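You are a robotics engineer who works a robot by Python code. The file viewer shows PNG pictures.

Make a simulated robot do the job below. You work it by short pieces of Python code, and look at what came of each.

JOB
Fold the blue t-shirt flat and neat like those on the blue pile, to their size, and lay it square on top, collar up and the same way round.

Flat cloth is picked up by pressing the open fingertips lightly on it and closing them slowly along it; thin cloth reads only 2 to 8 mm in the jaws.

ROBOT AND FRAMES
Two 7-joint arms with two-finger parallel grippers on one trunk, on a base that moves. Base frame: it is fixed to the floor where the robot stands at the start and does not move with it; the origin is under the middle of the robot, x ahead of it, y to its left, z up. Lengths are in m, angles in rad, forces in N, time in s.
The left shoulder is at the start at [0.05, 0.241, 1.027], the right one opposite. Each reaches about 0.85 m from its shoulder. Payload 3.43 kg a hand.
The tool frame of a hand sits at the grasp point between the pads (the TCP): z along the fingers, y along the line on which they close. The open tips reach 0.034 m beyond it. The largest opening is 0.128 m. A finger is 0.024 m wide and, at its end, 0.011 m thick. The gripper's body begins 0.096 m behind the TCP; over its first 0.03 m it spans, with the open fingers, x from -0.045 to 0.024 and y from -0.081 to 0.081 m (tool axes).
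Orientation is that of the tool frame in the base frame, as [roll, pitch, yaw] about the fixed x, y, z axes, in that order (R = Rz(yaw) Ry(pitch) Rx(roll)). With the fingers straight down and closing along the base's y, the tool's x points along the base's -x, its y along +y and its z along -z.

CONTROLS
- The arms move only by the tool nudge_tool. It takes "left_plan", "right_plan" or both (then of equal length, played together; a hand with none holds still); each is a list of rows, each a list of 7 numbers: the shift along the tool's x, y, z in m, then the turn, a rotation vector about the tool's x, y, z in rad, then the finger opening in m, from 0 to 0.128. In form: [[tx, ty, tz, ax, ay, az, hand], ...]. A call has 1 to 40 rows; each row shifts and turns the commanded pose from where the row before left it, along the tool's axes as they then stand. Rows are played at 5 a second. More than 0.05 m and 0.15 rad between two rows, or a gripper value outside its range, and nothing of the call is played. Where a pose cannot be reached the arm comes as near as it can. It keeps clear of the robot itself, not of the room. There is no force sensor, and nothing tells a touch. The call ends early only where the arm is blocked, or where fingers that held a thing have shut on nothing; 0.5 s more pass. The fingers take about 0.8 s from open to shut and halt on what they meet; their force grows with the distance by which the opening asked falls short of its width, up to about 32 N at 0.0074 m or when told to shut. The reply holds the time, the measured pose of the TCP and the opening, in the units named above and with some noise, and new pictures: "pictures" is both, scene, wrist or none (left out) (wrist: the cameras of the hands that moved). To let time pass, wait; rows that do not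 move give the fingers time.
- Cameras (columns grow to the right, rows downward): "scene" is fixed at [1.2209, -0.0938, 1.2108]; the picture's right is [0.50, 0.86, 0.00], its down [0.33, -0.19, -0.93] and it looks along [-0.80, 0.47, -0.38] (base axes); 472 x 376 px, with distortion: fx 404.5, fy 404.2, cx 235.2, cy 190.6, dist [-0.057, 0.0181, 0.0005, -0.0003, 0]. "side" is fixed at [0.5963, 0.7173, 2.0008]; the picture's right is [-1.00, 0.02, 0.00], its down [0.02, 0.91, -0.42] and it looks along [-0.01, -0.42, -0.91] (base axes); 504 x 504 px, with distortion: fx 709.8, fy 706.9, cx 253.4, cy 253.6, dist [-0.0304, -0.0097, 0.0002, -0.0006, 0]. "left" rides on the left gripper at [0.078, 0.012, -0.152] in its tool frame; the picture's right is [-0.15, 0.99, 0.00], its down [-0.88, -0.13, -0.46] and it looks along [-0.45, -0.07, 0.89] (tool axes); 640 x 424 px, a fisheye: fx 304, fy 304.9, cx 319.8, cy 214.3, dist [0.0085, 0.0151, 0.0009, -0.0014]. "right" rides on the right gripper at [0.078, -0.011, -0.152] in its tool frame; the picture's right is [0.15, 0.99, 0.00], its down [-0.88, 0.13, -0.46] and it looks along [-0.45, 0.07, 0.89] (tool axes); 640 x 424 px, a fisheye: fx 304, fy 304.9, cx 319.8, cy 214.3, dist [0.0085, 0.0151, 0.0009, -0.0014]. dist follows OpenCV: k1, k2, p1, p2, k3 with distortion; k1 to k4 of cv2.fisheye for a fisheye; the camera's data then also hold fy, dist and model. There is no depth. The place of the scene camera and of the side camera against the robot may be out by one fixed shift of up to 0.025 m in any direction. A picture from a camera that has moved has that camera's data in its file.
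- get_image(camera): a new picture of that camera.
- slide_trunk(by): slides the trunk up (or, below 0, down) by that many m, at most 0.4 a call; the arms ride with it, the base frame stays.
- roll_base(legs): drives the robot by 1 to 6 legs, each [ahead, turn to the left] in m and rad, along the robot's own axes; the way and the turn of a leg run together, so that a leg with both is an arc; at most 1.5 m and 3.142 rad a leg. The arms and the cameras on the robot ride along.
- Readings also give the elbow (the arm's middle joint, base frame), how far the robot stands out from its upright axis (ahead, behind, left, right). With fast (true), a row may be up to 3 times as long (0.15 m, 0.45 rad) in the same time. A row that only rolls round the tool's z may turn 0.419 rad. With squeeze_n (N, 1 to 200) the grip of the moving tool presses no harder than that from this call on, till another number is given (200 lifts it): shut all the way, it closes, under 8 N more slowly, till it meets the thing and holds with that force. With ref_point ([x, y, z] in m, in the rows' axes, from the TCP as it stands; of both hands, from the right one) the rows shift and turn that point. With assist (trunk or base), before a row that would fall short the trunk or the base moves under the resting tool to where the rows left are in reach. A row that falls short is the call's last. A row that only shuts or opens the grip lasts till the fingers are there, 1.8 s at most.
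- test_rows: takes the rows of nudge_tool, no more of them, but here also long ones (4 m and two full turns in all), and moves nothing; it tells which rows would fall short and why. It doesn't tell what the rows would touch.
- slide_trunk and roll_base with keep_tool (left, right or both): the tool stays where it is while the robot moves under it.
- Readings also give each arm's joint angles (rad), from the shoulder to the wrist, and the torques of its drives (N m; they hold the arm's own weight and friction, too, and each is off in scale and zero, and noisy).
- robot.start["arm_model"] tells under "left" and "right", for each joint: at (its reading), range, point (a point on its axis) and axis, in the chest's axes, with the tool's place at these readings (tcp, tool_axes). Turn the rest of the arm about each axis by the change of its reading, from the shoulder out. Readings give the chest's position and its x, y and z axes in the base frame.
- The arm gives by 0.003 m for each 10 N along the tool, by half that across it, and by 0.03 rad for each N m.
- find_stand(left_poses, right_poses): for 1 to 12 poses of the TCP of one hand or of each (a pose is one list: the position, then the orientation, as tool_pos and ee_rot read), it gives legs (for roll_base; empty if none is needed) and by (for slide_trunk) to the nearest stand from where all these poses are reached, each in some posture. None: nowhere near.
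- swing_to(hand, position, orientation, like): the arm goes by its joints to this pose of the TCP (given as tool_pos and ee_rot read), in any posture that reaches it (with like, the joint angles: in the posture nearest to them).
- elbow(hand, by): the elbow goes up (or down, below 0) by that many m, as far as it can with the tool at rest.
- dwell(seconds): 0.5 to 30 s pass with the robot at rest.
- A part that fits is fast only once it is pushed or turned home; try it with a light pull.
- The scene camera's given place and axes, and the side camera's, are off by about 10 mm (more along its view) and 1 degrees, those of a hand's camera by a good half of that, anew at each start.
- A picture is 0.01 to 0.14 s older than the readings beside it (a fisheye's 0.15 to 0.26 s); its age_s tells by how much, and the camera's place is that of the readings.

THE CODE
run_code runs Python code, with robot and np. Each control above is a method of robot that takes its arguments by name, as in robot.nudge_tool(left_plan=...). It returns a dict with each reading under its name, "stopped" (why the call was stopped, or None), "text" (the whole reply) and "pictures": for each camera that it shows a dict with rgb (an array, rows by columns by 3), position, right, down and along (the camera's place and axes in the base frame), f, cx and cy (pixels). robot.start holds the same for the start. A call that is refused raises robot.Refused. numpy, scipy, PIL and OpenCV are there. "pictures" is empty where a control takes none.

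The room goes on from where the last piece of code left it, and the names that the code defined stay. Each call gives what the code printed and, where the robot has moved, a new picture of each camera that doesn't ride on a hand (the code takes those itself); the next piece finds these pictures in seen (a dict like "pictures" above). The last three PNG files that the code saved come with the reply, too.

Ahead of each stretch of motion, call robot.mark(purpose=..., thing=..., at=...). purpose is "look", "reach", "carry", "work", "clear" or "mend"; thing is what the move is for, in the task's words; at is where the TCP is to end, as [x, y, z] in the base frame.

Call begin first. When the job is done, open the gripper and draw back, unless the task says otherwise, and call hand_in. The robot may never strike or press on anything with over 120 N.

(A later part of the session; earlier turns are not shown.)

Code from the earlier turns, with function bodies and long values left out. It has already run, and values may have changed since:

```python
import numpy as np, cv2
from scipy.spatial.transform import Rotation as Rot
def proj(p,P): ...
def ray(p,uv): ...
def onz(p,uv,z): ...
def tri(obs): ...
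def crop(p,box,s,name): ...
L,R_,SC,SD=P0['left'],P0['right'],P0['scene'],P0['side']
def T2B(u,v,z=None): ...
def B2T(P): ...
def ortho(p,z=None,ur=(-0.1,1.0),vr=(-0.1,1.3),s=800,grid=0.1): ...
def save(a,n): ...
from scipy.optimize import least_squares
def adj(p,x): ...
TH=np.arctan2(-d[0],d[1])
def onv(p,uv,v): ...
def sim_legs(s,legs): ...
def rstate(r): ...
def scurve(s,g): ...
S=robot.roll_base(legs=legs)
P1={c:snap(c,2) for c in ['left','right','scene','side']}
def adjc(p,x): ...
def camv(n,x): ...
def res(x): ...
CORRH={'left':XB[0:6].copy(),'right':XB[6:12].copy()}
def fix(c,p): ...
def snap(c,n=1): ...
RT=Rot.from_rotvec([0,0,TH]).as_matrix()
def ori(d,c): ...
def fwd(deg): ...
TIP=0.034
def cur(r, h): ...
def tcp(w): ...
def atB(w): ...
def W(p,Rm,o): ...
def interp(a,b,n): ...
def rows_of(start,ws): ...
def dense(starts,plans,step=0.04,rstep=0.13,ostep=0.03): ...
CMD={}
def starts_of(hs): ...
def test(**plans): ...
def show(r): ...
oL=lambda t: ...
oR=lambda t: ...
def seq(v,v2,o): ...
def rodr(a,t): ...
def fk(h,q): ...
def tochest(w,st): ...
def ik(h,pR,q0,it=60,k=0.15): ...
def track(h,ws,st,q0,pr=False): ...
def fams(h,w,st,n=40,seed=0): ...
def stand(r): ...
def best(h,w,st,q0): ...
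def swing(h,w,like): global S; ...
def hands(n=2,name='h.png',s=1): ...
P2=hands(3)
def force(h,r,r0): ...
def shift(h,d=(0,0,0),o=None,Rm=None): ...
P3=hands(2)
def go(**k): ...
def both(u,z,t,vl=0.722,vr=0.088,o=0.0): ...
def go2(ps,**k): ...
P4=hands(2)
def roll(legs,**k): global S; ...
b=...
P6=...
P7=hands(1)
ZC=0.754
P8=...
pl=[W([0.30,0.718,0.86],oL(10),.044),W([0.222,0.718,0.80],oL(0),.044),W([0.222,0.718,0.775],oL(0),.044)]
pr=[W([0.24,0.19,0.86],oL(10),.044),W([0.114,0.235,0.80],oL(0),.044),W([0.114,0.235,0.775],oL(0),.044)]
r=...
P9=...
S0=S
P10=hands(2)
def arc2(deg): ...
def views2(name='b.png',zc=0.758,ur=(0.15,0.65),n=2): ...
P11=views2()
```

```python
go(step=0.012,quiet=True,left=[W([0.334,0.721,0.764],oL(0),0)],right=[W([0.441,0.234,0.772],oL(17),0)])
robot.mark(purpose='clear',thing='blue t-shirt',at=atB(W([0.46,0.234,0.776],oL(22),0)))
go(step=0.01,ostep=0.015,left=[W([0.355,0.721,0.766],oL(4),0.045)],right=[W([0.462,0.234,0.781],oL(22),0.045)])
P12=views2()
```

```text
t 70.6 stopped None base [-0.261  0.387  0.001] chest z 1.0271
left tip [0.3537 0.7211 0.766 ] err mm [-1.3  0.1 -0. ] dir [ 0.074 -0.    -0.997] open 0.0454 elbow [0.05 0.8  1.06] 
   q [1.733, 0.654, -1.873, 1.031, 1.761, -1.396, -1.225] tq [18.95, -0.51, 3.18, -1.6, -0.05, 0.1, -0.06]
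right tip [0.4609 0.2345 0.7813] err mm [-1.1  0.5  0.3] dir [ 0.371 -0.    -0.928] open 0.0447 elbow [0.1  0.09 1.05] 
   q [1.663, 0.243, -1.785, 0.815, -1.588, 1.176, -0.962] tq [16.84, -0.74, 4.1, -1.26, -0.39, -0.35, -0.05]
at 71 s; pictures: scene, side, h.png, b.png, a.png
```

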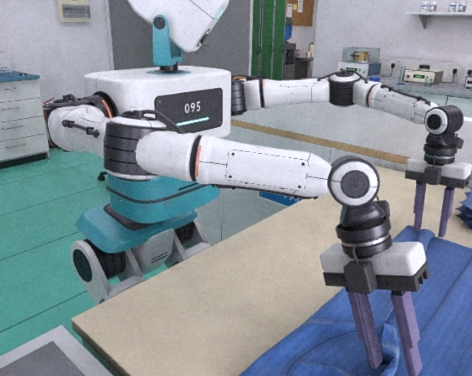

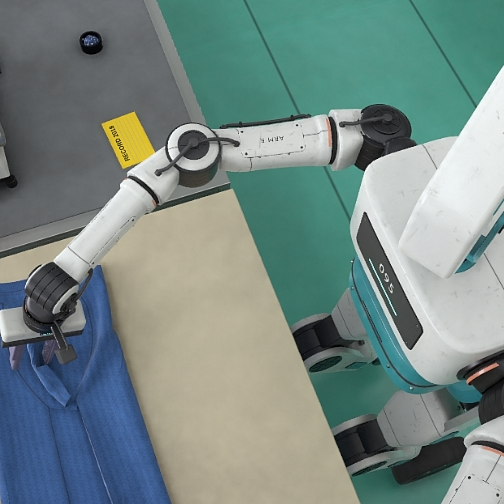

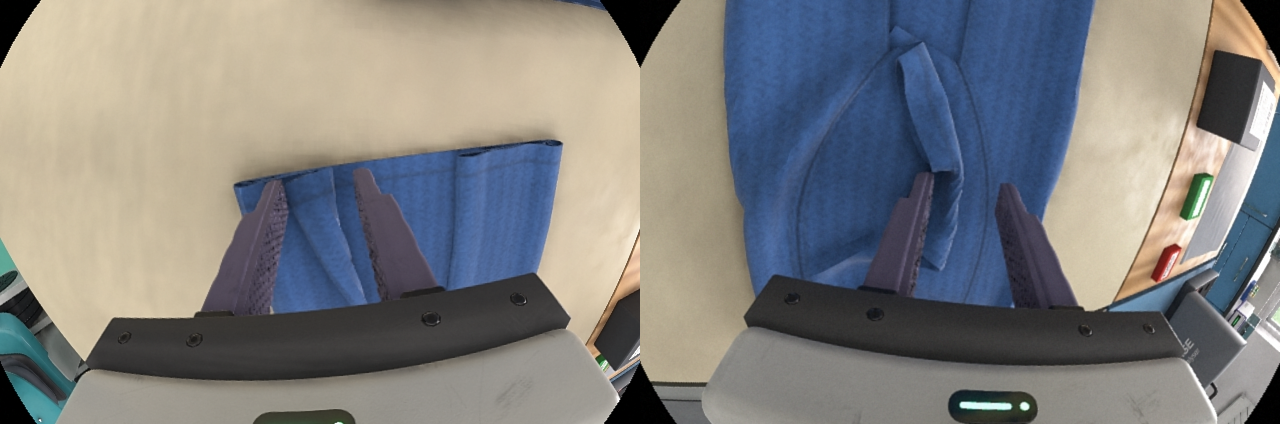

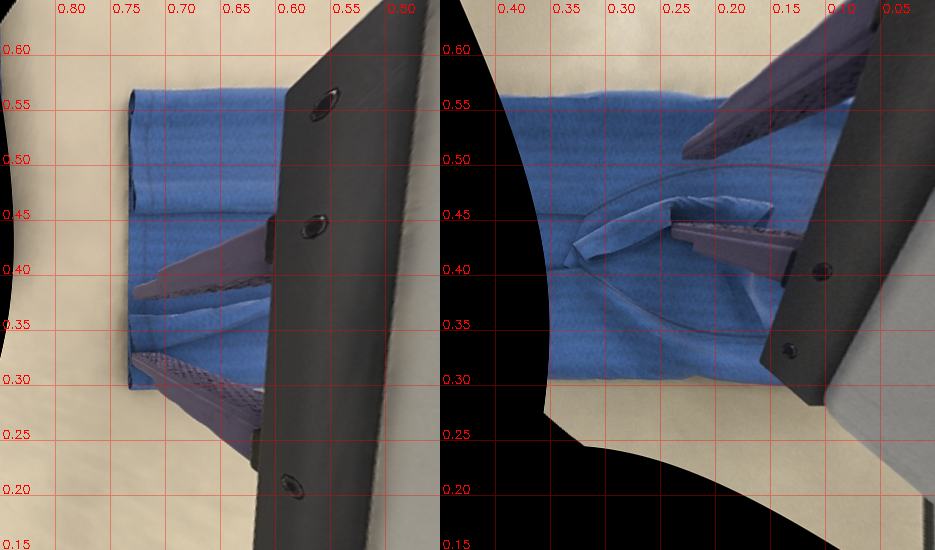

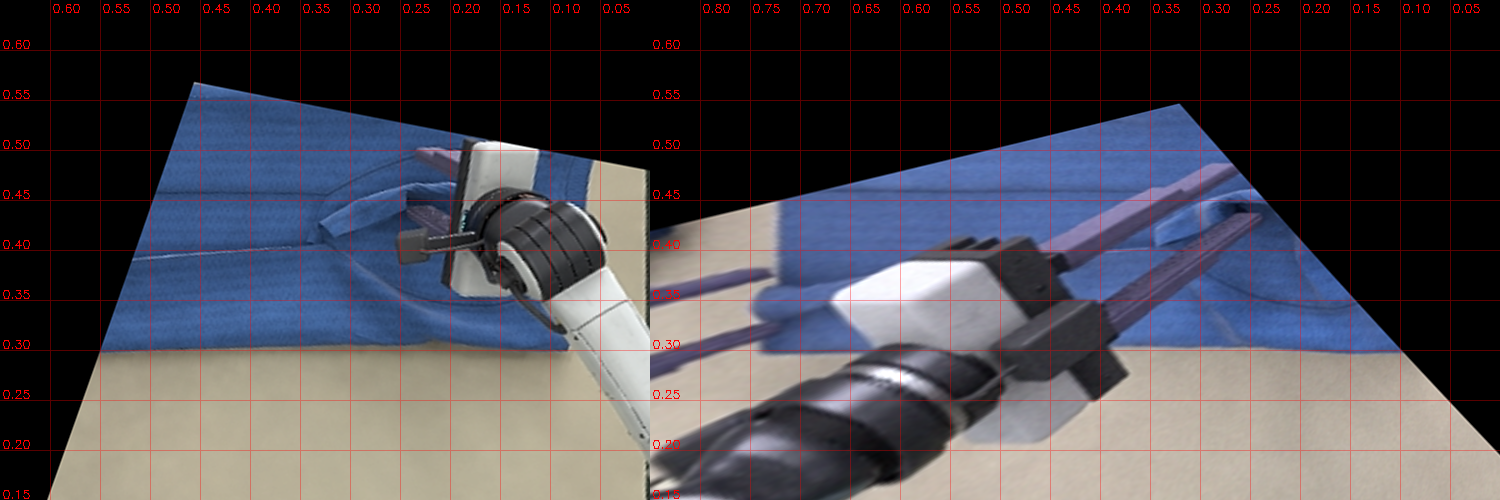

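```python
pl=[W([0.36,0.721,0.775],oL(5),0.045),W([0.39,0.721,0.785],oL(12),0.045),W([0.39,0.721,0.83],oL(12),0.045),W([0.36,0.70,0.93],oL(14),0.06)]
pr=[W([0.475,0.234,0.79],oL(25),0.045),W([0.53,0.234,0.797],oL(35),0.045),W([0.53,0.225,0.83],oL(35),0.045),W([0.40,0.17,0.93],oL(20),0.06)]
r=test(left=pl,right=pr)
if 'every row' in r['text']:
    robot.mark(purpose='clear',thing='blue t-shirt',at=atB(pr[-1]))
    go(step=0.014,quiet=True,left=pl[:2],right=pr[:2])
    go(left=pl[2:],right=pr[2:])
    P13=views2()
```

```text
every row is in reach
t 74.5 stopped None base [-0.261  0.387  0.001] chest z 1.0265
left tip [0.3585 0.6997 0.9296] err mm [-1.5 -0.3 -0.4] dir [ 0.242 -0.    -0.97 ] open 0.0605 elbow [0.02 0.81 1.13] 
   q [2.0, 0.688, -1.778, 1.154, 1.738, -1.548, -1.122] tq [17.52, -2.54, 3.54, -2.66, -0.04, 0.2, -0.12]
right tip [0.3991 0.1702 0.9305] err mm [-0.9  0.2  0.5] dir [ 0.347  0.004 -0.938] open 0.0597 elbow [0.05 0.02 1.13] 
   q [1.965, 0.504, -1.758, 1.122, -1.463, 1.435, -0.963] tq [15.17, -1.93, 5.22, -2.12, -0.28, -0.17, -0.14]
at 74 s; pictures: scene, side, h.png, b.png, a.png
```

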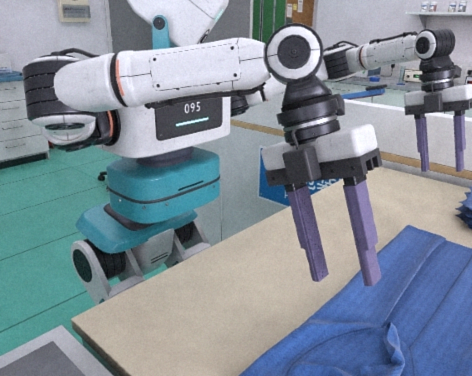

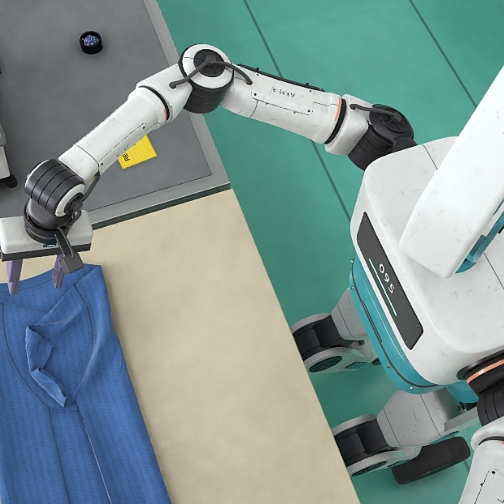

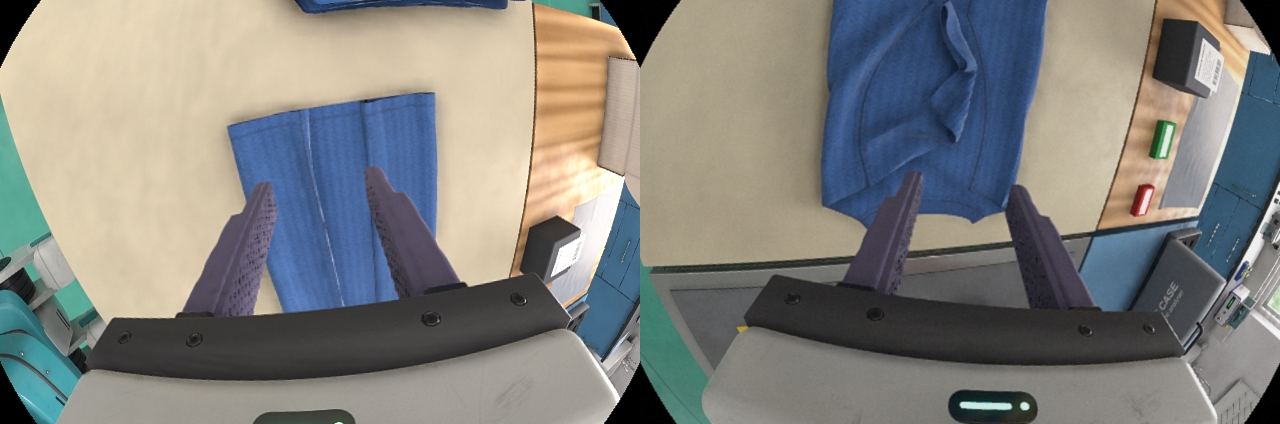

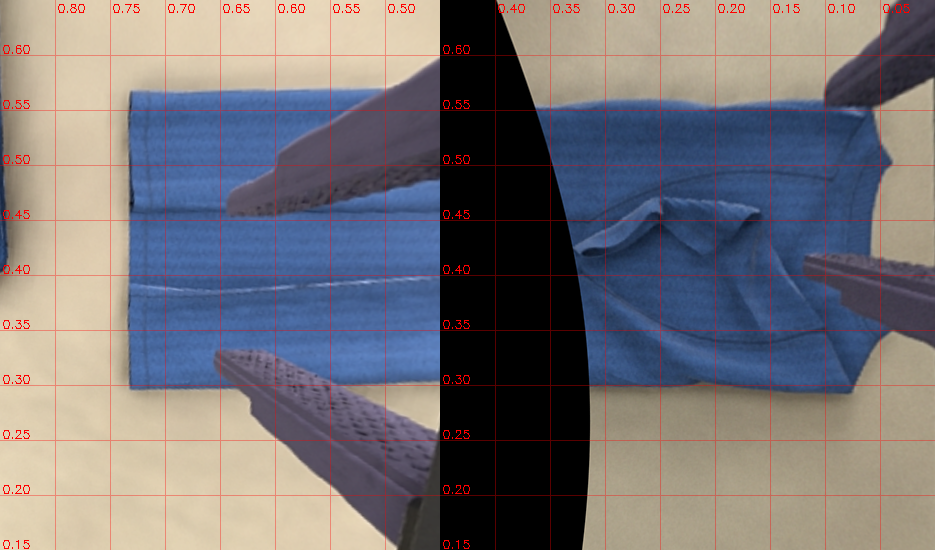

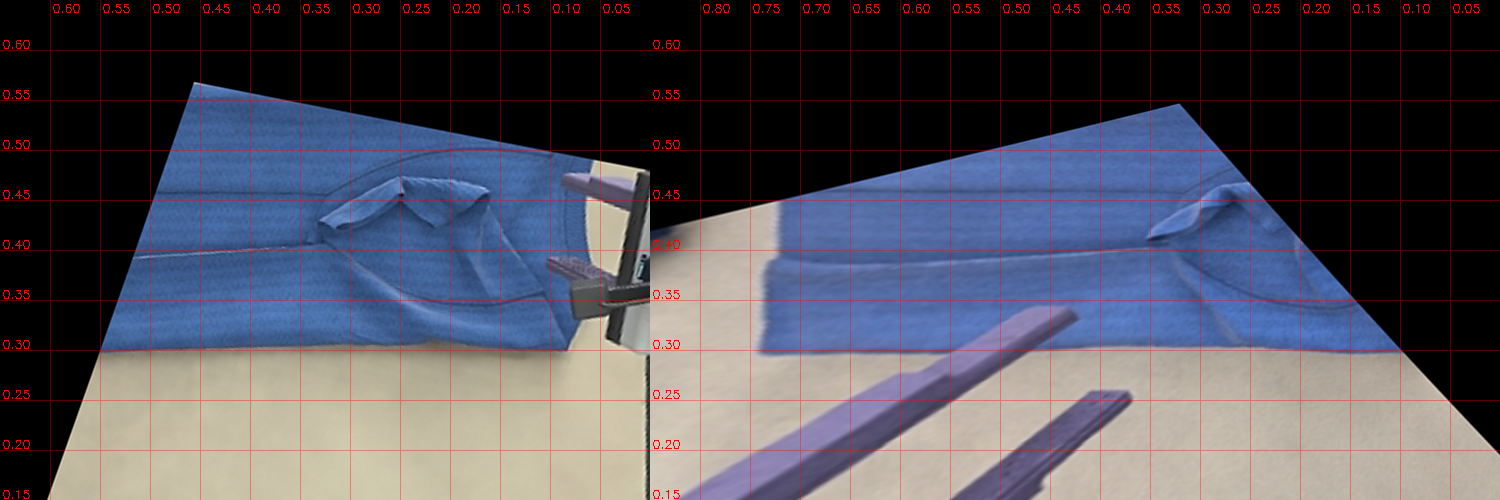

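```python
P13={c:snap(c,5) for c in ['right','side','scene']}
crop(P13['side'],(0,255,140,430),6,'a.png')
crop(P13['scene'],(280,270,472,376),6,'b.png')
crop(P13['right'],(170,0,420,240),4,'c.png')
```

```text
at 74 s; pictures: a.png, b.png, c.png
```

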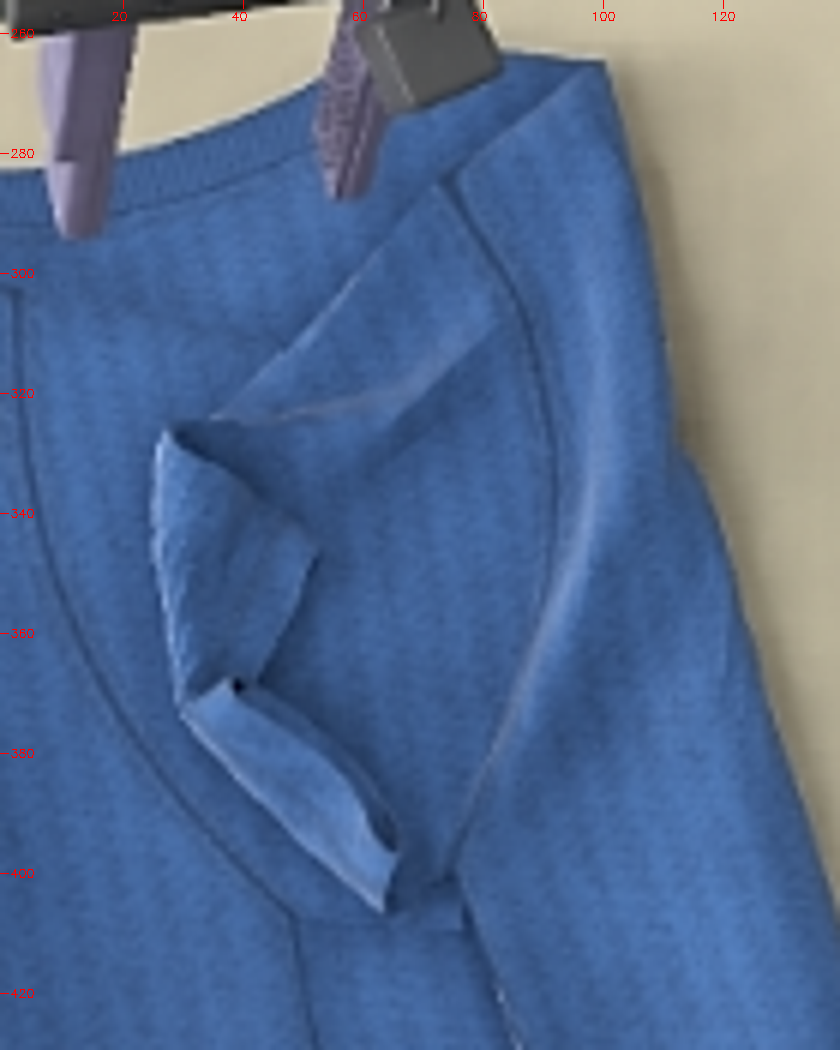

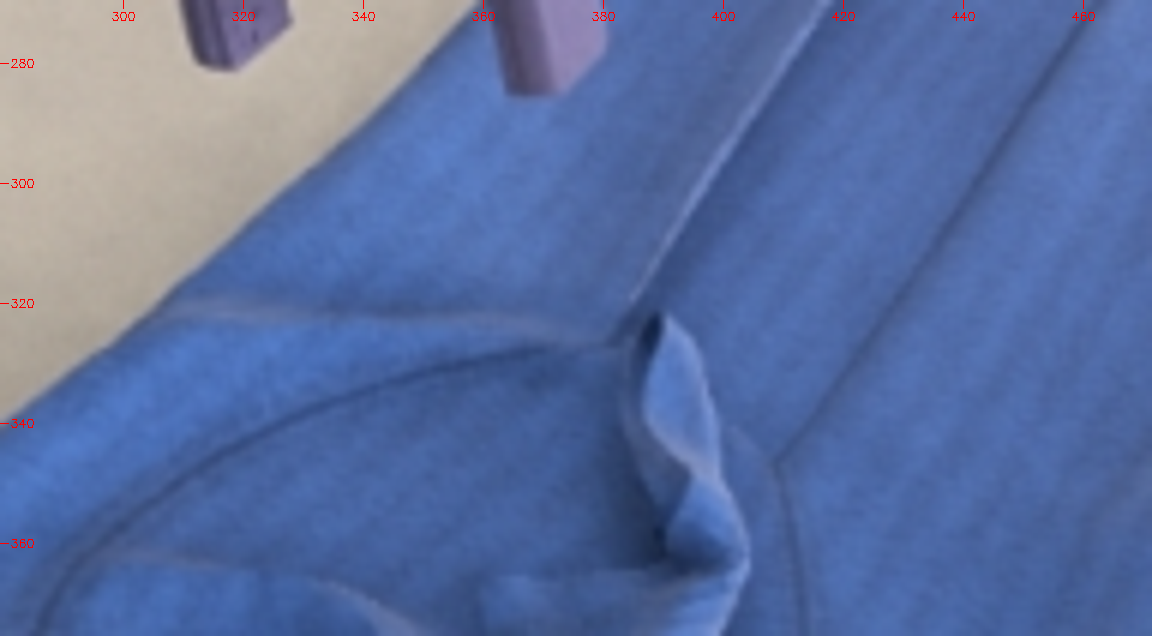

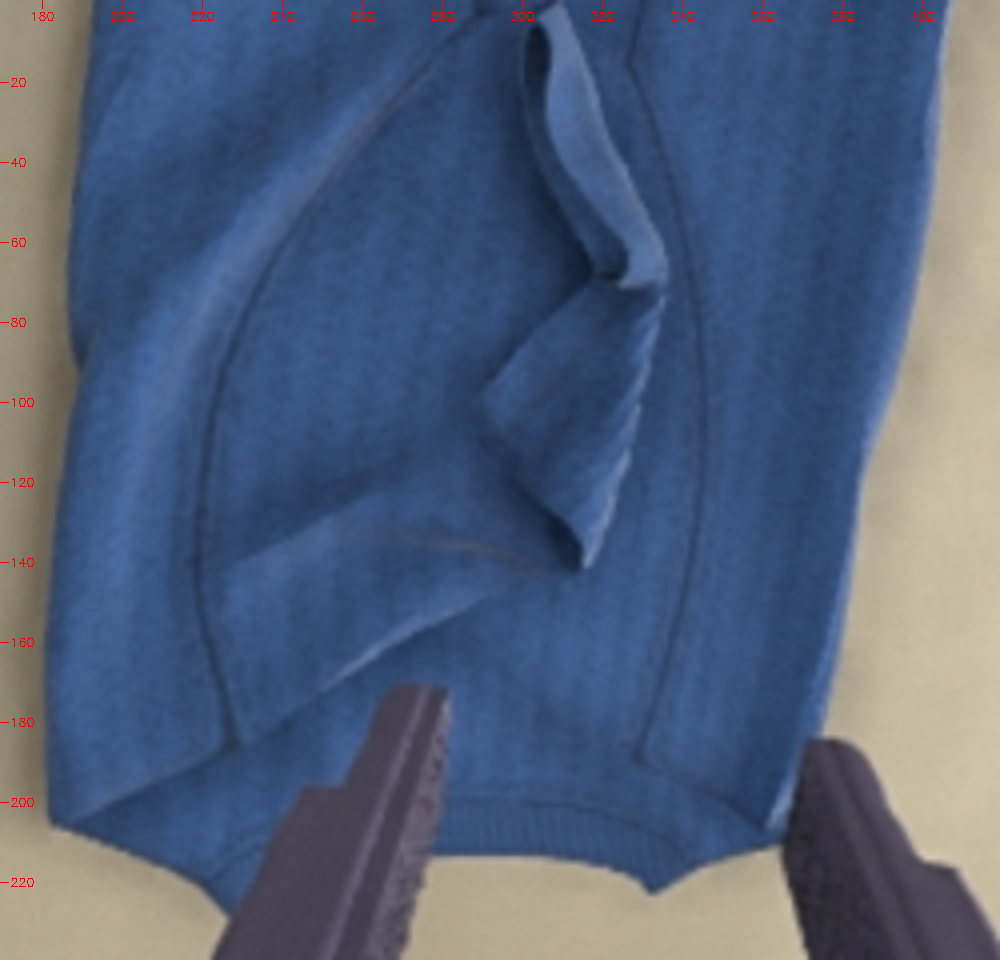

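```python
A,B_,Cc=P13['side'],P13['scene'],P13['right']
for n,o in [('peak',[(A,(38.5,368.5)),(B_,(394.5,348)),(Cc,(324.5,71))]),('tip',[(A,(52.5,346)),(Cc,(290,98))]),('low corner',[(A,(65.5,397.5)),(B_,(389,322)),(Cc,(305,3))]),('armpit near',[(A,(74,400)),(B_,(381,327)),(Cc,(290,3))]),('armpit far',[(A,(48.5,407)),(B_,(409,346)),(Cc,(327,17))]),('shoulder seam near',[(A,(73.5,283.5)),(Cc,(228,186))]),('shoulder seam far',[(A,(2,302.5)),(Cc,(329,190))]),('fold corner',[(A,(100,264.5)),(Cc,(182,205))]),('lip end',[(A,(27,326)),(Cc,(316,141))])]:
    X,e=tri(o); print(n,B2T(X).round(4),e)
```

```text
peak [0.4488 0.2558 0.7902] [array([ 0.3, -2.6]), array([-3.2,  1.8]), array([ 5.5, -5.9])]
tip [0.4239 0.2093 0.7435] [array([0.8, 0.1]), array([1.1, 0.6])]
low corner [0.4174 0.3225 0.7792] [array([ 0.8, -0.8]), array([-1. ,  0.7]), array([ 2.9, -1.5])]
armpit near [0.4063 0.3247 0.7605] [array([ 1.2, -1.5]), array([-0.7,  1.1]), array([ 3.4, -2.5])]
armpit far [0.4545 0.3191 0.7534] [array([ 0.3, -1.5]), array([-1.9,  1.5]), array([ 3.5, -3.5])]
shoulder seam near [0.3578 0.0869 0.7235] [array([ 1.6, -1. ]), array([ 2.5, -0.8])]
shoulder seam far [0.5007 0.0818 0.7295] [array([-0.5, -1. ]), array([-0.2, -1.4])]
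fold corner [0.2967 0.1037 0.8046] [array([-0.3, -1.4]), array([ 0.1, -2.6])]
lip end [0.4593 0.1598 0.7562] [array([0.1, 0. ]), array([0.1, 0.1])]
at 74 s; pictures: none, as the robot has not moved
```

```python
from scipy.ndimage import map_coordinates
def unfix(c,p):
    x=CORRH[c]; M2=np.stack([p['right'],p['down'],p['along']],1); M=M2@Rot.from_rotvec(x[3:6]).as_matrix().T
    q=dict(p); q['position']=p['position']-M@x[:3]; q['right'],q['down'],q['along']=M.T; return q
P13['left']=snap('left',3)
RAW=[('left',L,0),('right',R_,0),('left',P1['left'],1),('right',P1['right'],1)]
for P,k in [(P2,1),(P3,1),(P4,1),(P6,2),(P7,3),(P8,3),(P9,3),(P10,3),(P11,3),(P12,3),(P13,3)]:
    for c in ['left','right']: RAW.append((c,unfix(c,P[c]),k))
ZTT=0.749
def edge_pts(e,t,far,left,z=ZTT):
    if e==0: return T2B(0*t,t,z),np.array([1,0])
    if e==1: return T2B(t,0*t,z),np.array([0,1])
    if e==2: return T2B(0*t+far,t,z),np.array([-1,0])
    return T2B(t,0*t+left,z),np.array([0,-1])
EO=[]
for i,(c,p,k) in enumerate(RAW):
    q=adjc(p,CORRH[c]); img=p['rgb'].astype(float)
    for e in range(4):
        t=np.arange(0.03,1.14 if e%2==0 else 0.76,0.025)
        X,nin=edge_pts(e,t,0.787,1.166)
        uv=proj(q,X); uv2=proj(q,X+np.r_[RT[:2,:2]@nin,0]*0.005); X3,_=edge_pts(e,t+0.005,0.787,1.166); tg=proj(q,X3)-uv
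        for a_,b_,g,tt in zip(uv,uv2,tg,t):
            if not(12<a_[0]<628 and 12<a_[1]<412) or np.hypot(a_[0]-320,a_[1]-214)>335: continue
            n=np.array([-g[1],g[0]])/np.linalg.norm(g); n*=np.sign(n@(b_-a_))
            s=np.arange(10,-10,-0.25); pp=a_+s[:,None]*n
            col=np.stack([map_coordinates(img[...,j],[pp[:,1],pp[:,0]],order=1) for j in range(3)],1)
            ref=col[:6].mean(0)
            if not(ref[0]>130 and 1.02<ref[0]/ref[1]<1.13 and 1.12<ref[0]/ref[2]<1.45): continue
            dd=np.linalg.norm(col-ref,axis=1); j=np.argmax(dd>22)
            if j==0 or j>len(s)-10: continue
            out=col[min(j+8,len(s)-1)]
            if out[2]>out[0]*1.08 and out[2]>out[1]*1.08: continue
            gr=np.linalg.norm(np.diff(col,axis=0),axis=1); w=slice(max(j-5,0),j+6); sm=(gr[w]**2*(s[:-1][w]-0.125)).sum()/(gr[w]**2).sum()
            EO.append((i,e,tt,a_+sm*n,n))
print(len(EO))
EI=np.array([o[0] for o in EO]);EE=np.array([o[1] for o in EO]);ET=np.array([o[2] for o in EO]);EU=np.array([o[3] for o in EO]);EN=np.array([o[4] for o in EO])
def camk(i,x):
    c,p,k=RAW[i]; q=adjc(p,x[:6] if c=='left' else x[6:12])
    e=x[15+3*k:18+3*k]; Rz=rodr([0,0,1],e[2]); c0=np.array([0.25,0.27,0])
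    q['position']=Rz@(q['position']-c0)+c0+[e[0],e[1],0]
    for kk in ['right','down','along']: q[kk]=Rz@q[kk]
    return q
def eres(x):
    r=np.zeros(len(EO))
    for i in range(len(RAW)):
        q=camk(i,x)
        for e in range(4):
            m=(EI==i)&(EE==e)
            if not m.any(): continue
            t=ET[m].copy()
            for it in range(2):
                a_=proj(q,edge_pts(e,t,x[12],x[13],x[14])[0]); g=(proj(q,edge_pts(e,t+0.002,x[12],x[13],x[14])[0])-a_)/0.002
                t=t+((EU[m]-a_)*g).sum(1)/(g*g).sum(1)
            r[m]=((proj(q,edge_pts(e,t,x[12],x[13],x[14])[0])-EU[m])*EN[m]).sum(1)
    return r
# fingertip corners (inner, camera side) at full opening, picked in the enlarged pictures
TIPS={'left':[((222.5,188.5),[0.012,-0.064,TIP]),((415,161.5),[0.012,0.064,TIP])],'right':[((232,166),[0.012,-0.064,TIP]),((417.5,191),[0.012,0.064,TIP])]}
def res2(x):
    r=list(eres(x)/1.0)
    for i,c in enumerate(['left','right']):
        q=adjc(RAW[i][1],x[6*i:6*i+6]); Rm=Rot.from_euler('xyz',robot.start[c+'_ee_rot']).as_matrix()
        for uv,pt in TIPS[c]: r+=list((proj(q,np.array(robot.start[c+'_tool_pos'])+Rm@pt)-uv)/1.0)
        r+=list(x[6*i:6*i+3]/0.004)+list(x[6*i+3:6*i+6]/0.008)
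    r.append((x[14]-0.749)/0.001)
    r+=list(x[15:27]/0.003)
    return np.array(r)
x0=np.r_[CORRH['left'],CORRH['right'],0.787,1.166,0.749,np.zeros(12)]
print('before',np.median(np.abs(eres(x0))))
sol=least_squares(res2,x0,loss='cauchy',x_scale=0.003); x=sol.x
print('after',np.median(np.abs(eres(x))),x[:12].reshape(2,6).round(4),x[12:15].round(4),x[15:].reshape(4,3).round(4))
print(res2(x)[len(EO):].round(1))
rr=eres(x)
for i in range(len(RAW)): print(i,RAW[i][0],[ (e,int(((EI==i)&(EE==e)).sum()),round(float(np.median(rr[(EI==i)&(EE==e)])),1)) for e in range(4) if ((EI==i)&(EE==e)).any()])
XH=x.copy()
```

```text
749
before 1.677193135281021
after 0.24639029915818686 [[-0.0025 -0.0003  0.0026 -0.0046  0.0019 -0.0005]
 [-0.0037 -0.0009 -0.0077 -0.0057 -0.0007  0.011 ]] [0.7913 1.1537 0.7486] [[-0.0006  0.0041  0.0005]
 [-0.002   0.0024  0.0009]
 [ 0.001   0.0032 -0.0005]
 [-0.0019  0.0017  0.0011]]
[ 3.4 -1.   2.3 -0.4 -0.6 -0.1  0.6 -0.6  0.2 -0.1  3.1 -2.6  0.2 -4.
 -0.9 -0.2 -1.9 -0.7 -0.1  1.4 -0.4 -0.2  1.4  0.2 -0.7  0.8  0.3  0.3
  1.1 -0.2 -0.6  0.6  0.4]
0 left [(0, 38, 0.1), (1, 2, -3.7)]
1 right [(0, 29, -0.2), (1, 4, 0.1), (2, 1, -7.5)]
2 left [(0, 38, -0.0), (1, 7, 0.1), (3, 13, -0.1)]
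3 right [(0, 36, 0.1), (1, 13, -0.0), (3, 13, 0.6)]
4 left [(0, 11, -0.1), (2, 5, 0.6)]
5 right [(0, 7, -4.0), (1, 24, -1.8)]
6 left [(0, 9, 0.5), (2, 4, -0.3)]
7 right [(0, 6, -0.2), (1, 24, 0.3)]
8 left [(0, 21, -0.2), (2, 33, 0.1)]
9 right [(0, 9, 0.3), (1, 23, 0.2), (2, 15, 0.1)]
10 left [(1, 1, -6.0), (2, 22, -0.1)]
11 right [(1, 24, 0.0), (2, 7, 0.0)]
12 left [(2, 18, -0.1)]
13 right [(1, 16, -0.1), (2, 10, 0.3)]
14 left [(2, 12, 0.3)]
15 right [(1, 17, -0.2), (2, 10, -0.3)]
16 left [(0, 14, -0.5), (2, 4, 0.6)]
17 right [(0, 10, -0.5), (1, 10, -0.6)]
18 left [(0, 10, 0.5), (2, 3, -1.9)]
19 right [(0, 9, 0.7), (1, 10, 0.7)]
20 left [(0, 10, 0.1), (2, 6, -0.1)]
21 right [(1, 11, -0.1), (2, 19, 0.3)]
22 left [(0, 6, -0.1), (2, 8, -0.2)]
23 right [(1, 4, -0.7), (2, 18, 0.1)]
24 left [(0, 12, 0.1), (2, 22, 0.0)]
25 right [(1, 24, 2.5), (2, 17, -2.2)]
at 74 s; pictures: none, as the robot has not moved
```

```python
CORRH={'left':XH[0:6].copy(),'right':XH[6:12].copy()}; ZT=0.749
def snap(c,n=1):
    ps=[robot.get_image(camera=c)['pictures'][c] for i in range(n)]
    p=dict(ps[-1]); p['rgb']=np.mean([q['rgb'] for q in ps],0).round().astype(np.uint8)
    for k in ['position','right','down','along']: p[k]=np.mean([q[k] for q in ps],0)
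    p['sd']=np.std([q['along'] for q in ps],0)
    return fix(c,p)
Cc=snap('right',6); print(Cc['sd'],Cc['along'],P13['right']['along'])
for n,o in [('peak',[(A,(38.5,368.5)),(B_,(394.5,348)),(Cc,(324.5,71))]),('peak2',[(A,(38.5,368.5)),(B_,(394.5,348))]),('tip',[(A,(52.5,346)),(Cc,(290,98))]),('low corner',[(A,(65.5,397.5)),(B_,(389,322)),(Cc,(305,3))]),('armpit near',[(A,(74,400)),(B_,(381,327)),(Cc,(290,3))]),('armpit far',[(A,(48.5,407)),(B_,(409,346)),(Cc,(327,17))]),('shoulder seam near',[(A,(73.5,283.5)),(Cc,(228,186))]),('shoulder seam far',[(A,(2,302.5)),(Cc,(329,190))]),('lip end',[(A,(27,326)),(Cc,(316,141))])]:
    X,e=tri(o); print(n,B2T(X).round(4),e)
save(np.hstack([ortho(Cc,z=0.762,ur=(0.25,0.6),vr=(0,0.36),s=2000,grid=0.05),ortho(A,z=0.762,ur=(0.25,0.6),vr=(0,0.36),s=2000,grid=0.05)]),'a.png')
```

```text
[0.00000000e+00 0.00000000e+00 1.11022302e-16] [ 0.49302323 -0.31805078 -0.80985694] [ 0.49490739 -0.32025369 -0.80783685]
peak [0.4485 0.2559 0.7899] [array([ 0.5, -2.5]), array([-3.4,  1.9]), array([ 6. , -5.8])]
peak2 [0.4506 0.2609 0.7914] [array([-0.3,  0.2]), array([-0.4, -0.1])]
tip [0.4234 0.2094 0.743 ] [array([1.2, 0.1]), array([1.5, 0.8])]
low corner [0.4171 0.3228 0.7791] [array([ 1. , -0.6]), array([-1.1,  0.6]), array([ 3.3, -1.2])]
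armpit near [0.4061 0.325  0.7603] [array([ 1.4, -1.3]), array([-0.8,  1. ]), array([ 3.7, -2.1])]
armpit far [0.4542 0.3194 0.7531] [array([ 0.5, -1.4]), array([-2. ,  1.5]), array([ 3.8, -3.2])]
shoulder seam near [0.355  0.096  0.7423] [array([ 2. , -1.2]), array([ 3.2, -1. ])]
shoulder seam far [0.5022 0.0787 0.7226] [array([-0.4, -0.9]), array([-0.2, -1.2])]
lip end [0.4596 0.1588 0.7528] [array([0.3, 0.2]), array([0.3, 0.4])]
at 74 s; pictures: a.png
```

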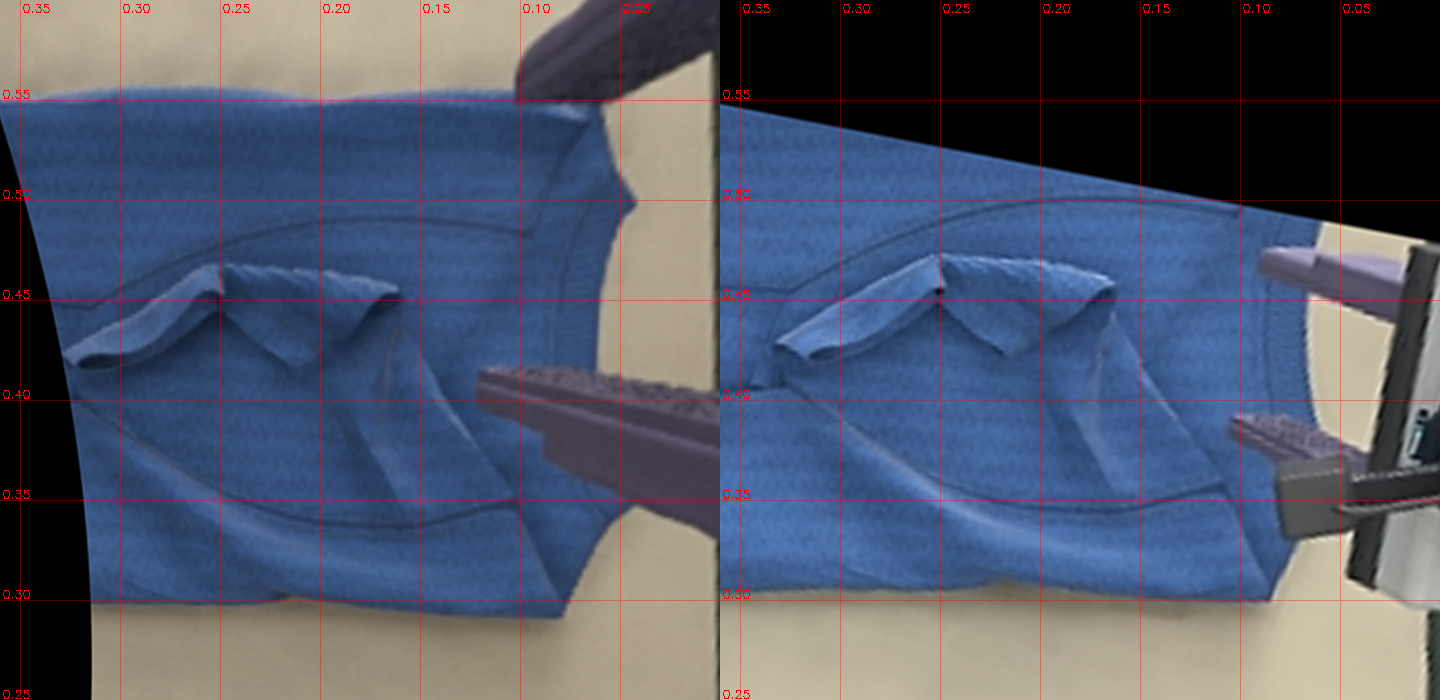

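```python
def oF(t,a=0,cam=1):
    t=np.radians(t);a=np.radians(a); hz=np.array([np.cos(a),np.sin(a),0])
    return ori(np.sin(t)*hz-np.cos(t)*np.array([0,0,1]),cam*(np.cos(t)*hz+np.sin(t)*np.array([0,0,1])))
pr=[W([0.405,0.245,0.81],oF(28),0.05),W([0.415,0.245,0.785],oF(28),0.05),W([0.437,0.245,0.768],oF(28),0.05),W([0.475,0.245,0.768],oF(29),0.05)]
r=test(right=pr+[W([0.54,0.245,0.776],oF(36),0.05)])
if 'every row' in r['text']:
    robot.mark(purpose='mend',thing='blue t-shirt',at=atB(W([0.54,0.245,0.776],oF(36),0.05)))
    go(right=pr[:1],quiet=True); S0=S
    go(right=pr[1:],step=0.009)
    print(force('right',S,S0).round(1))
    Cc=snap('right',3); A=snap('side',3); B_=snap('scene',2)
    crop(Cc,(160,40,480,330),3,'a.png'); crop(A,(0,255,140,430),5,'b.png')
```

```text
every row is in reach
t 80.3 stopped None base [-0.261  0.387  0.001] chest z 1.0268
left tip [0.3584 0.6998 0.9295] err mm [-1.6 -0.2 -0.5] dir [ 0.24  -0.    -0.971] open 0.0605 elbow [0.02 0.81 1.13] 
   q [2.0, 0.688, -1.778, 1.154, 1.738, -1.548, -1.124] tq [18.05, -1.99, 3.63, -2.13, -0.16, 0.34, -0.08]
right tip [0.4735 0.246  0.7686] err mm [-1.5  1.   0.6] dir [ 0.485  0.001 -0.875] open 0.0497 elbow [0.09 0.08 1.05] 
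   q [1.653, 0.278, -1.838, 0.955, -1.712, 1.031, 0.768] tq [16.7, 0.16, 4.24, -1.57, -0.57, -0.45, -0.06]
[ 0.8  1.3 -1.4]
at 80 s; pictures: scene, side, a.png, b.png
```

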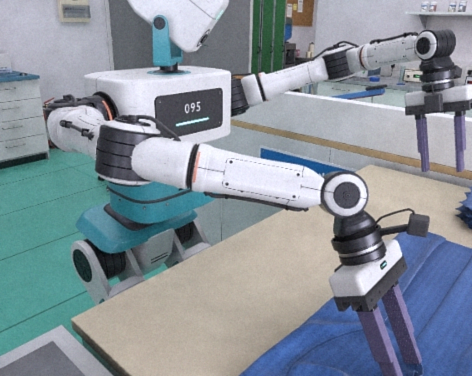

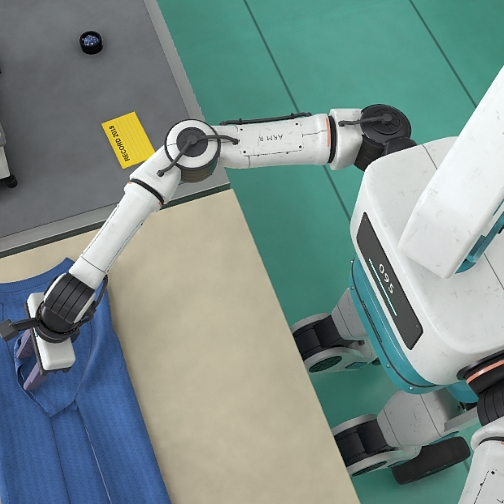

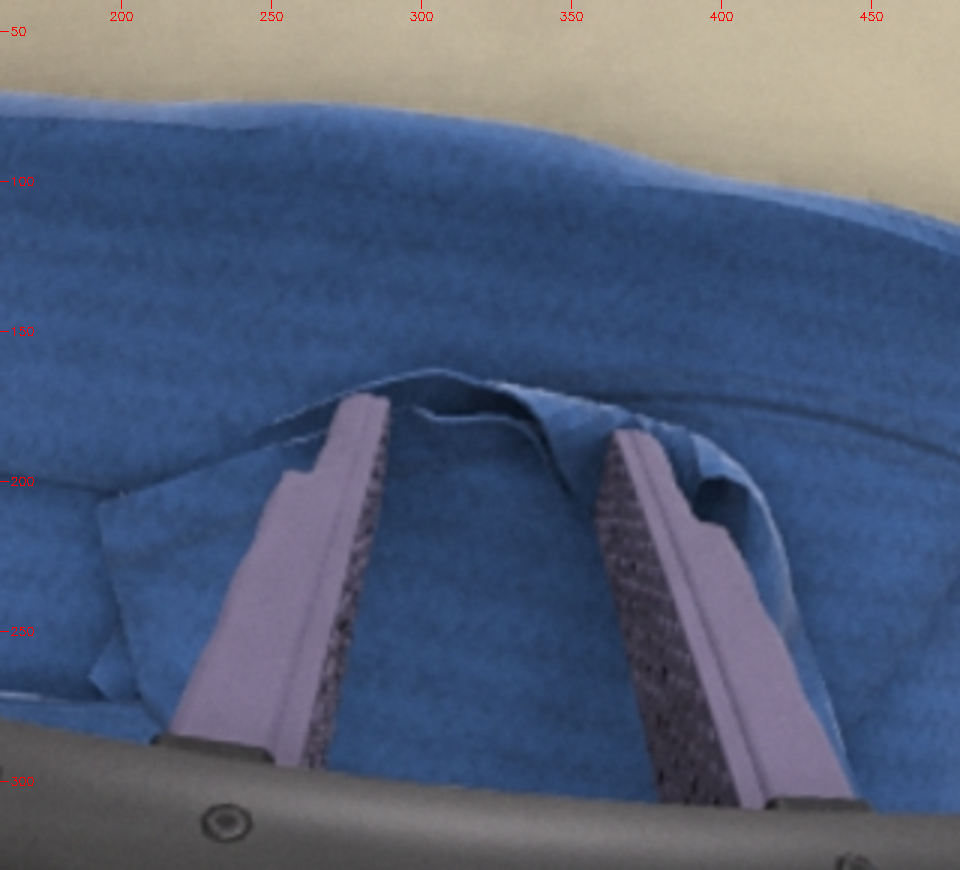

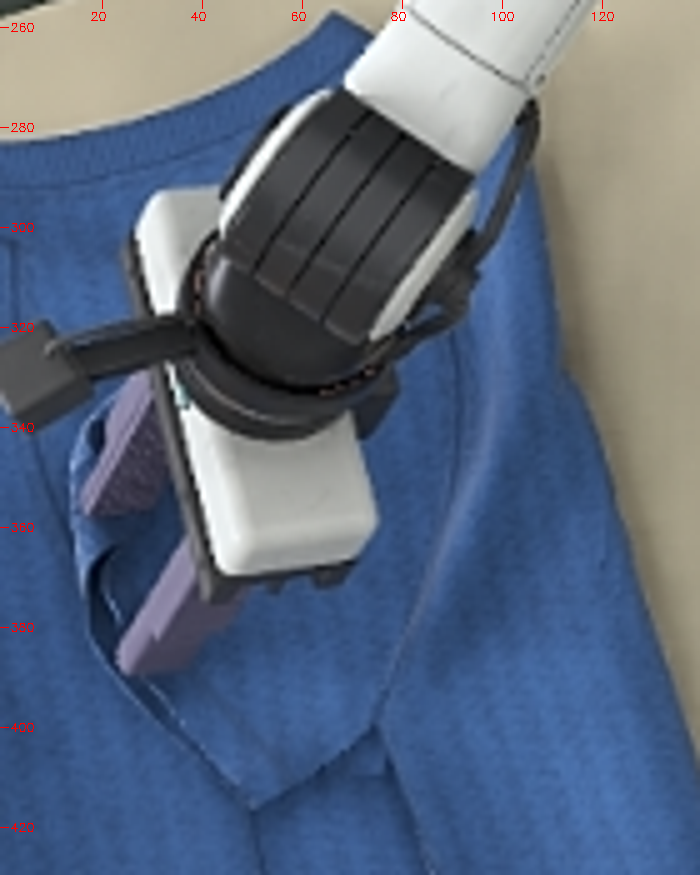

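```python
go(right=[W([0.515,0.245,0.7685],oF(32),0.05),W([0.54,0.245,0.772],oF(36),0.05),W([0.545,0.245,0.795],oF(38),0.05)],step=0.01,quiet=True)
robot.mark(purpose='clear',thing='blue t-shirt',at=atB(W([0.40,0.27,0.93],oF(25),0.044)))
go(right=[W([0.50,0.25,0.87],oF(33),0.05),W([0.40,0.27,0.93],oF(25),0.044)])
Cc=snap('right',3); A=snap('side',3); B_=snap('scene',2)
save(np.hstack([ortho(Cc,z=0.76,ur=(0.25,0.6),vr=(0,0.45),s=1600,grid=0.05),ortho(A,z=0.76,ur=(0.25,0.6),vr=(0,0.45),s=1600,grid=0.05)]),'a.png')
save(Cc['rgb'],'b.png')
```

```text
t 85.0 stopped None base [-0.261  0.387  0.001] chest z 1.0277
left tip [0.3584 0.6998 0.9294] err mm [-1.6 -0.2 -0.6] dir [ 0.24  -0.    -0.971] open 0.0605 elbow [0.02 0.81 1.13] 
   q [1.998, 0.689, -1.778, 1.155, 1.737, -1.546, -1.124] tq [18.3, -1.89, 3.46, -1.96, -0.14, 0.33, -0.04]
right tip [0.3985 0.2706 0.9304] err mm [-1.5  0.6  0.4] dir [ 0.422 -0.002 -0.906] open 0.0437 elbow [0.07 0.06 1.14] 
   q [1.96, 0.337, -1.749, 1.18, -1.539, 1.379, 0.846] tq [14.43, -0.94, 5.28, -2.49, -0.43, -0.19, -0.13]
at 85 s; pictures: scene, side, a.png, b.png
```

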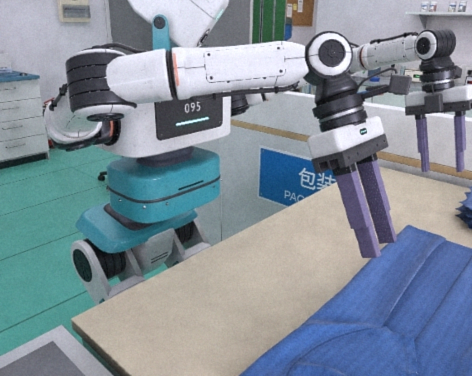

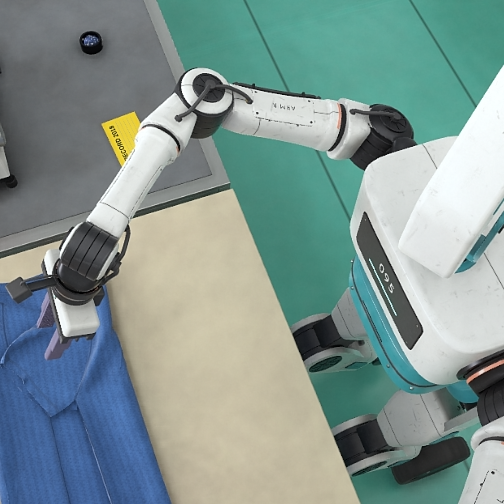

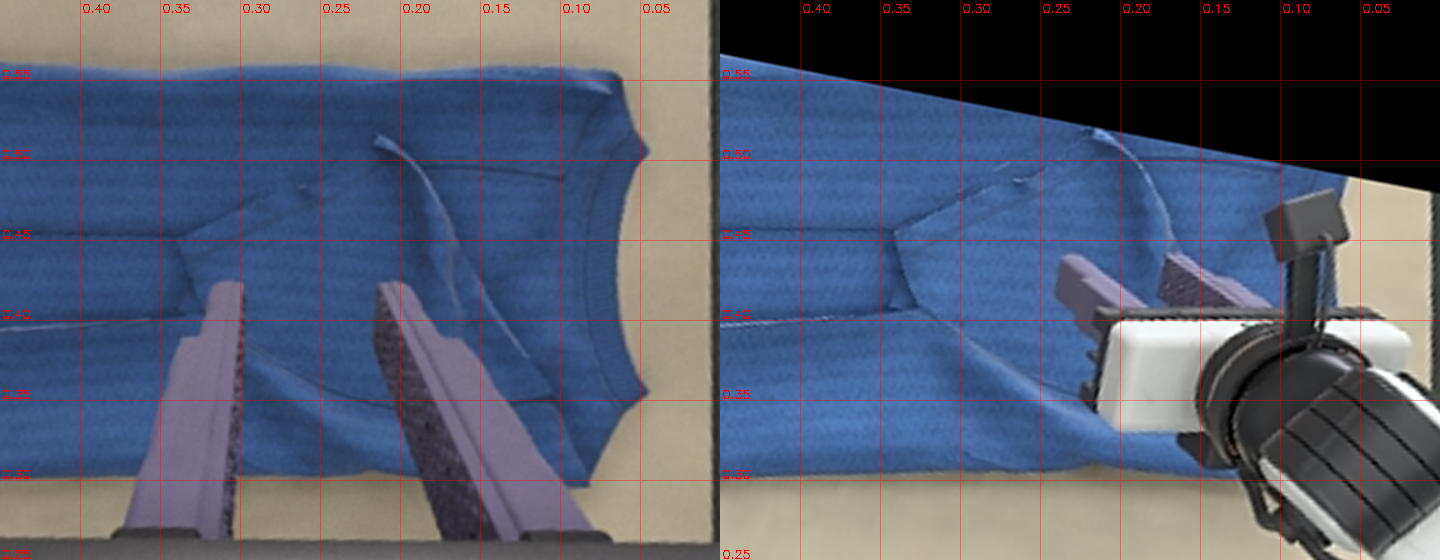

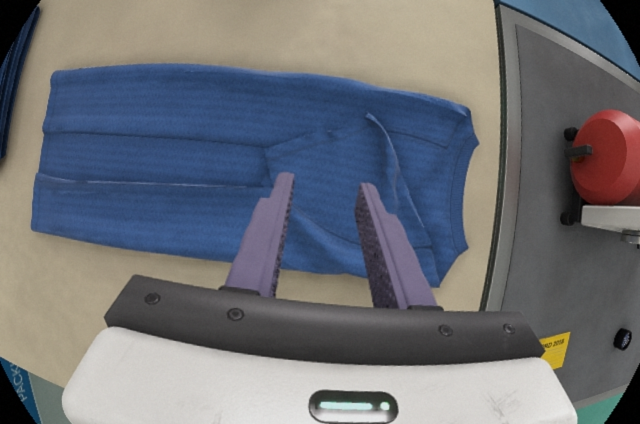

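```python
def relcam(p,s):
    # the fixed camera as seen from the robot that stands at s=(u,v,heading)
    c=T2B(s[0],s[1],0.); Rz=rodr([0,0,1],-(s[2]+TH)); q=dict(p); q['position']=Rz@(p['position']-c)
    for k in ['right','down','along']: q[k]=Rz@p[k]
    return q
SCa=relcam(fix('scene',SC),rstate(robot.start)); SCb=relcam(b,(-0.437,0.39,0.007)); SCc=relcam(B_,rstate(S))
def draw(q,box,s):
    im=cv2.resize(q['rgb'][box[1]:box[3],box[0]:box[2]],None,fx=s,fy=s,interpolation=cv2.INTER_CUBIC)
    def poly(Pp,col):
        Pp=np.array(Pp,float); Pp=np.vstack([Pp,Pp[:1]]); uv=(proj(q,Pp)-box[:2]+0.5)*s
        cv2.polylines(im,[uv.astype(np.int32)],False,col,1)
    poly([[0.10,-0.19,0.75],[0.10,0.19,0.75],[-0.14,0.19,0.75],[-0.14,-0.19,0.75]],(255,0,0))
    poly([[0.14,-0.15,0.83],[0.14,0.15,0.83],[-0.08,0.15,0.83],[-0.08,-0.15,0.83]],(255,255,0))
    return im
save(np.hstack([draw(SCa,np.array([0,130,140,300]),3),draw(SCb,np.array([30,130,220,300]),3),draw(SCc,np.array([60,130,240,300]),3)]),'a.png')
SDc=relcam(A,rstate(S)); save(draw(SDc,np.array([280,130,504,504]),2),'b.png')
```

```text
at 85 s; pictures: a.png, b.png
```

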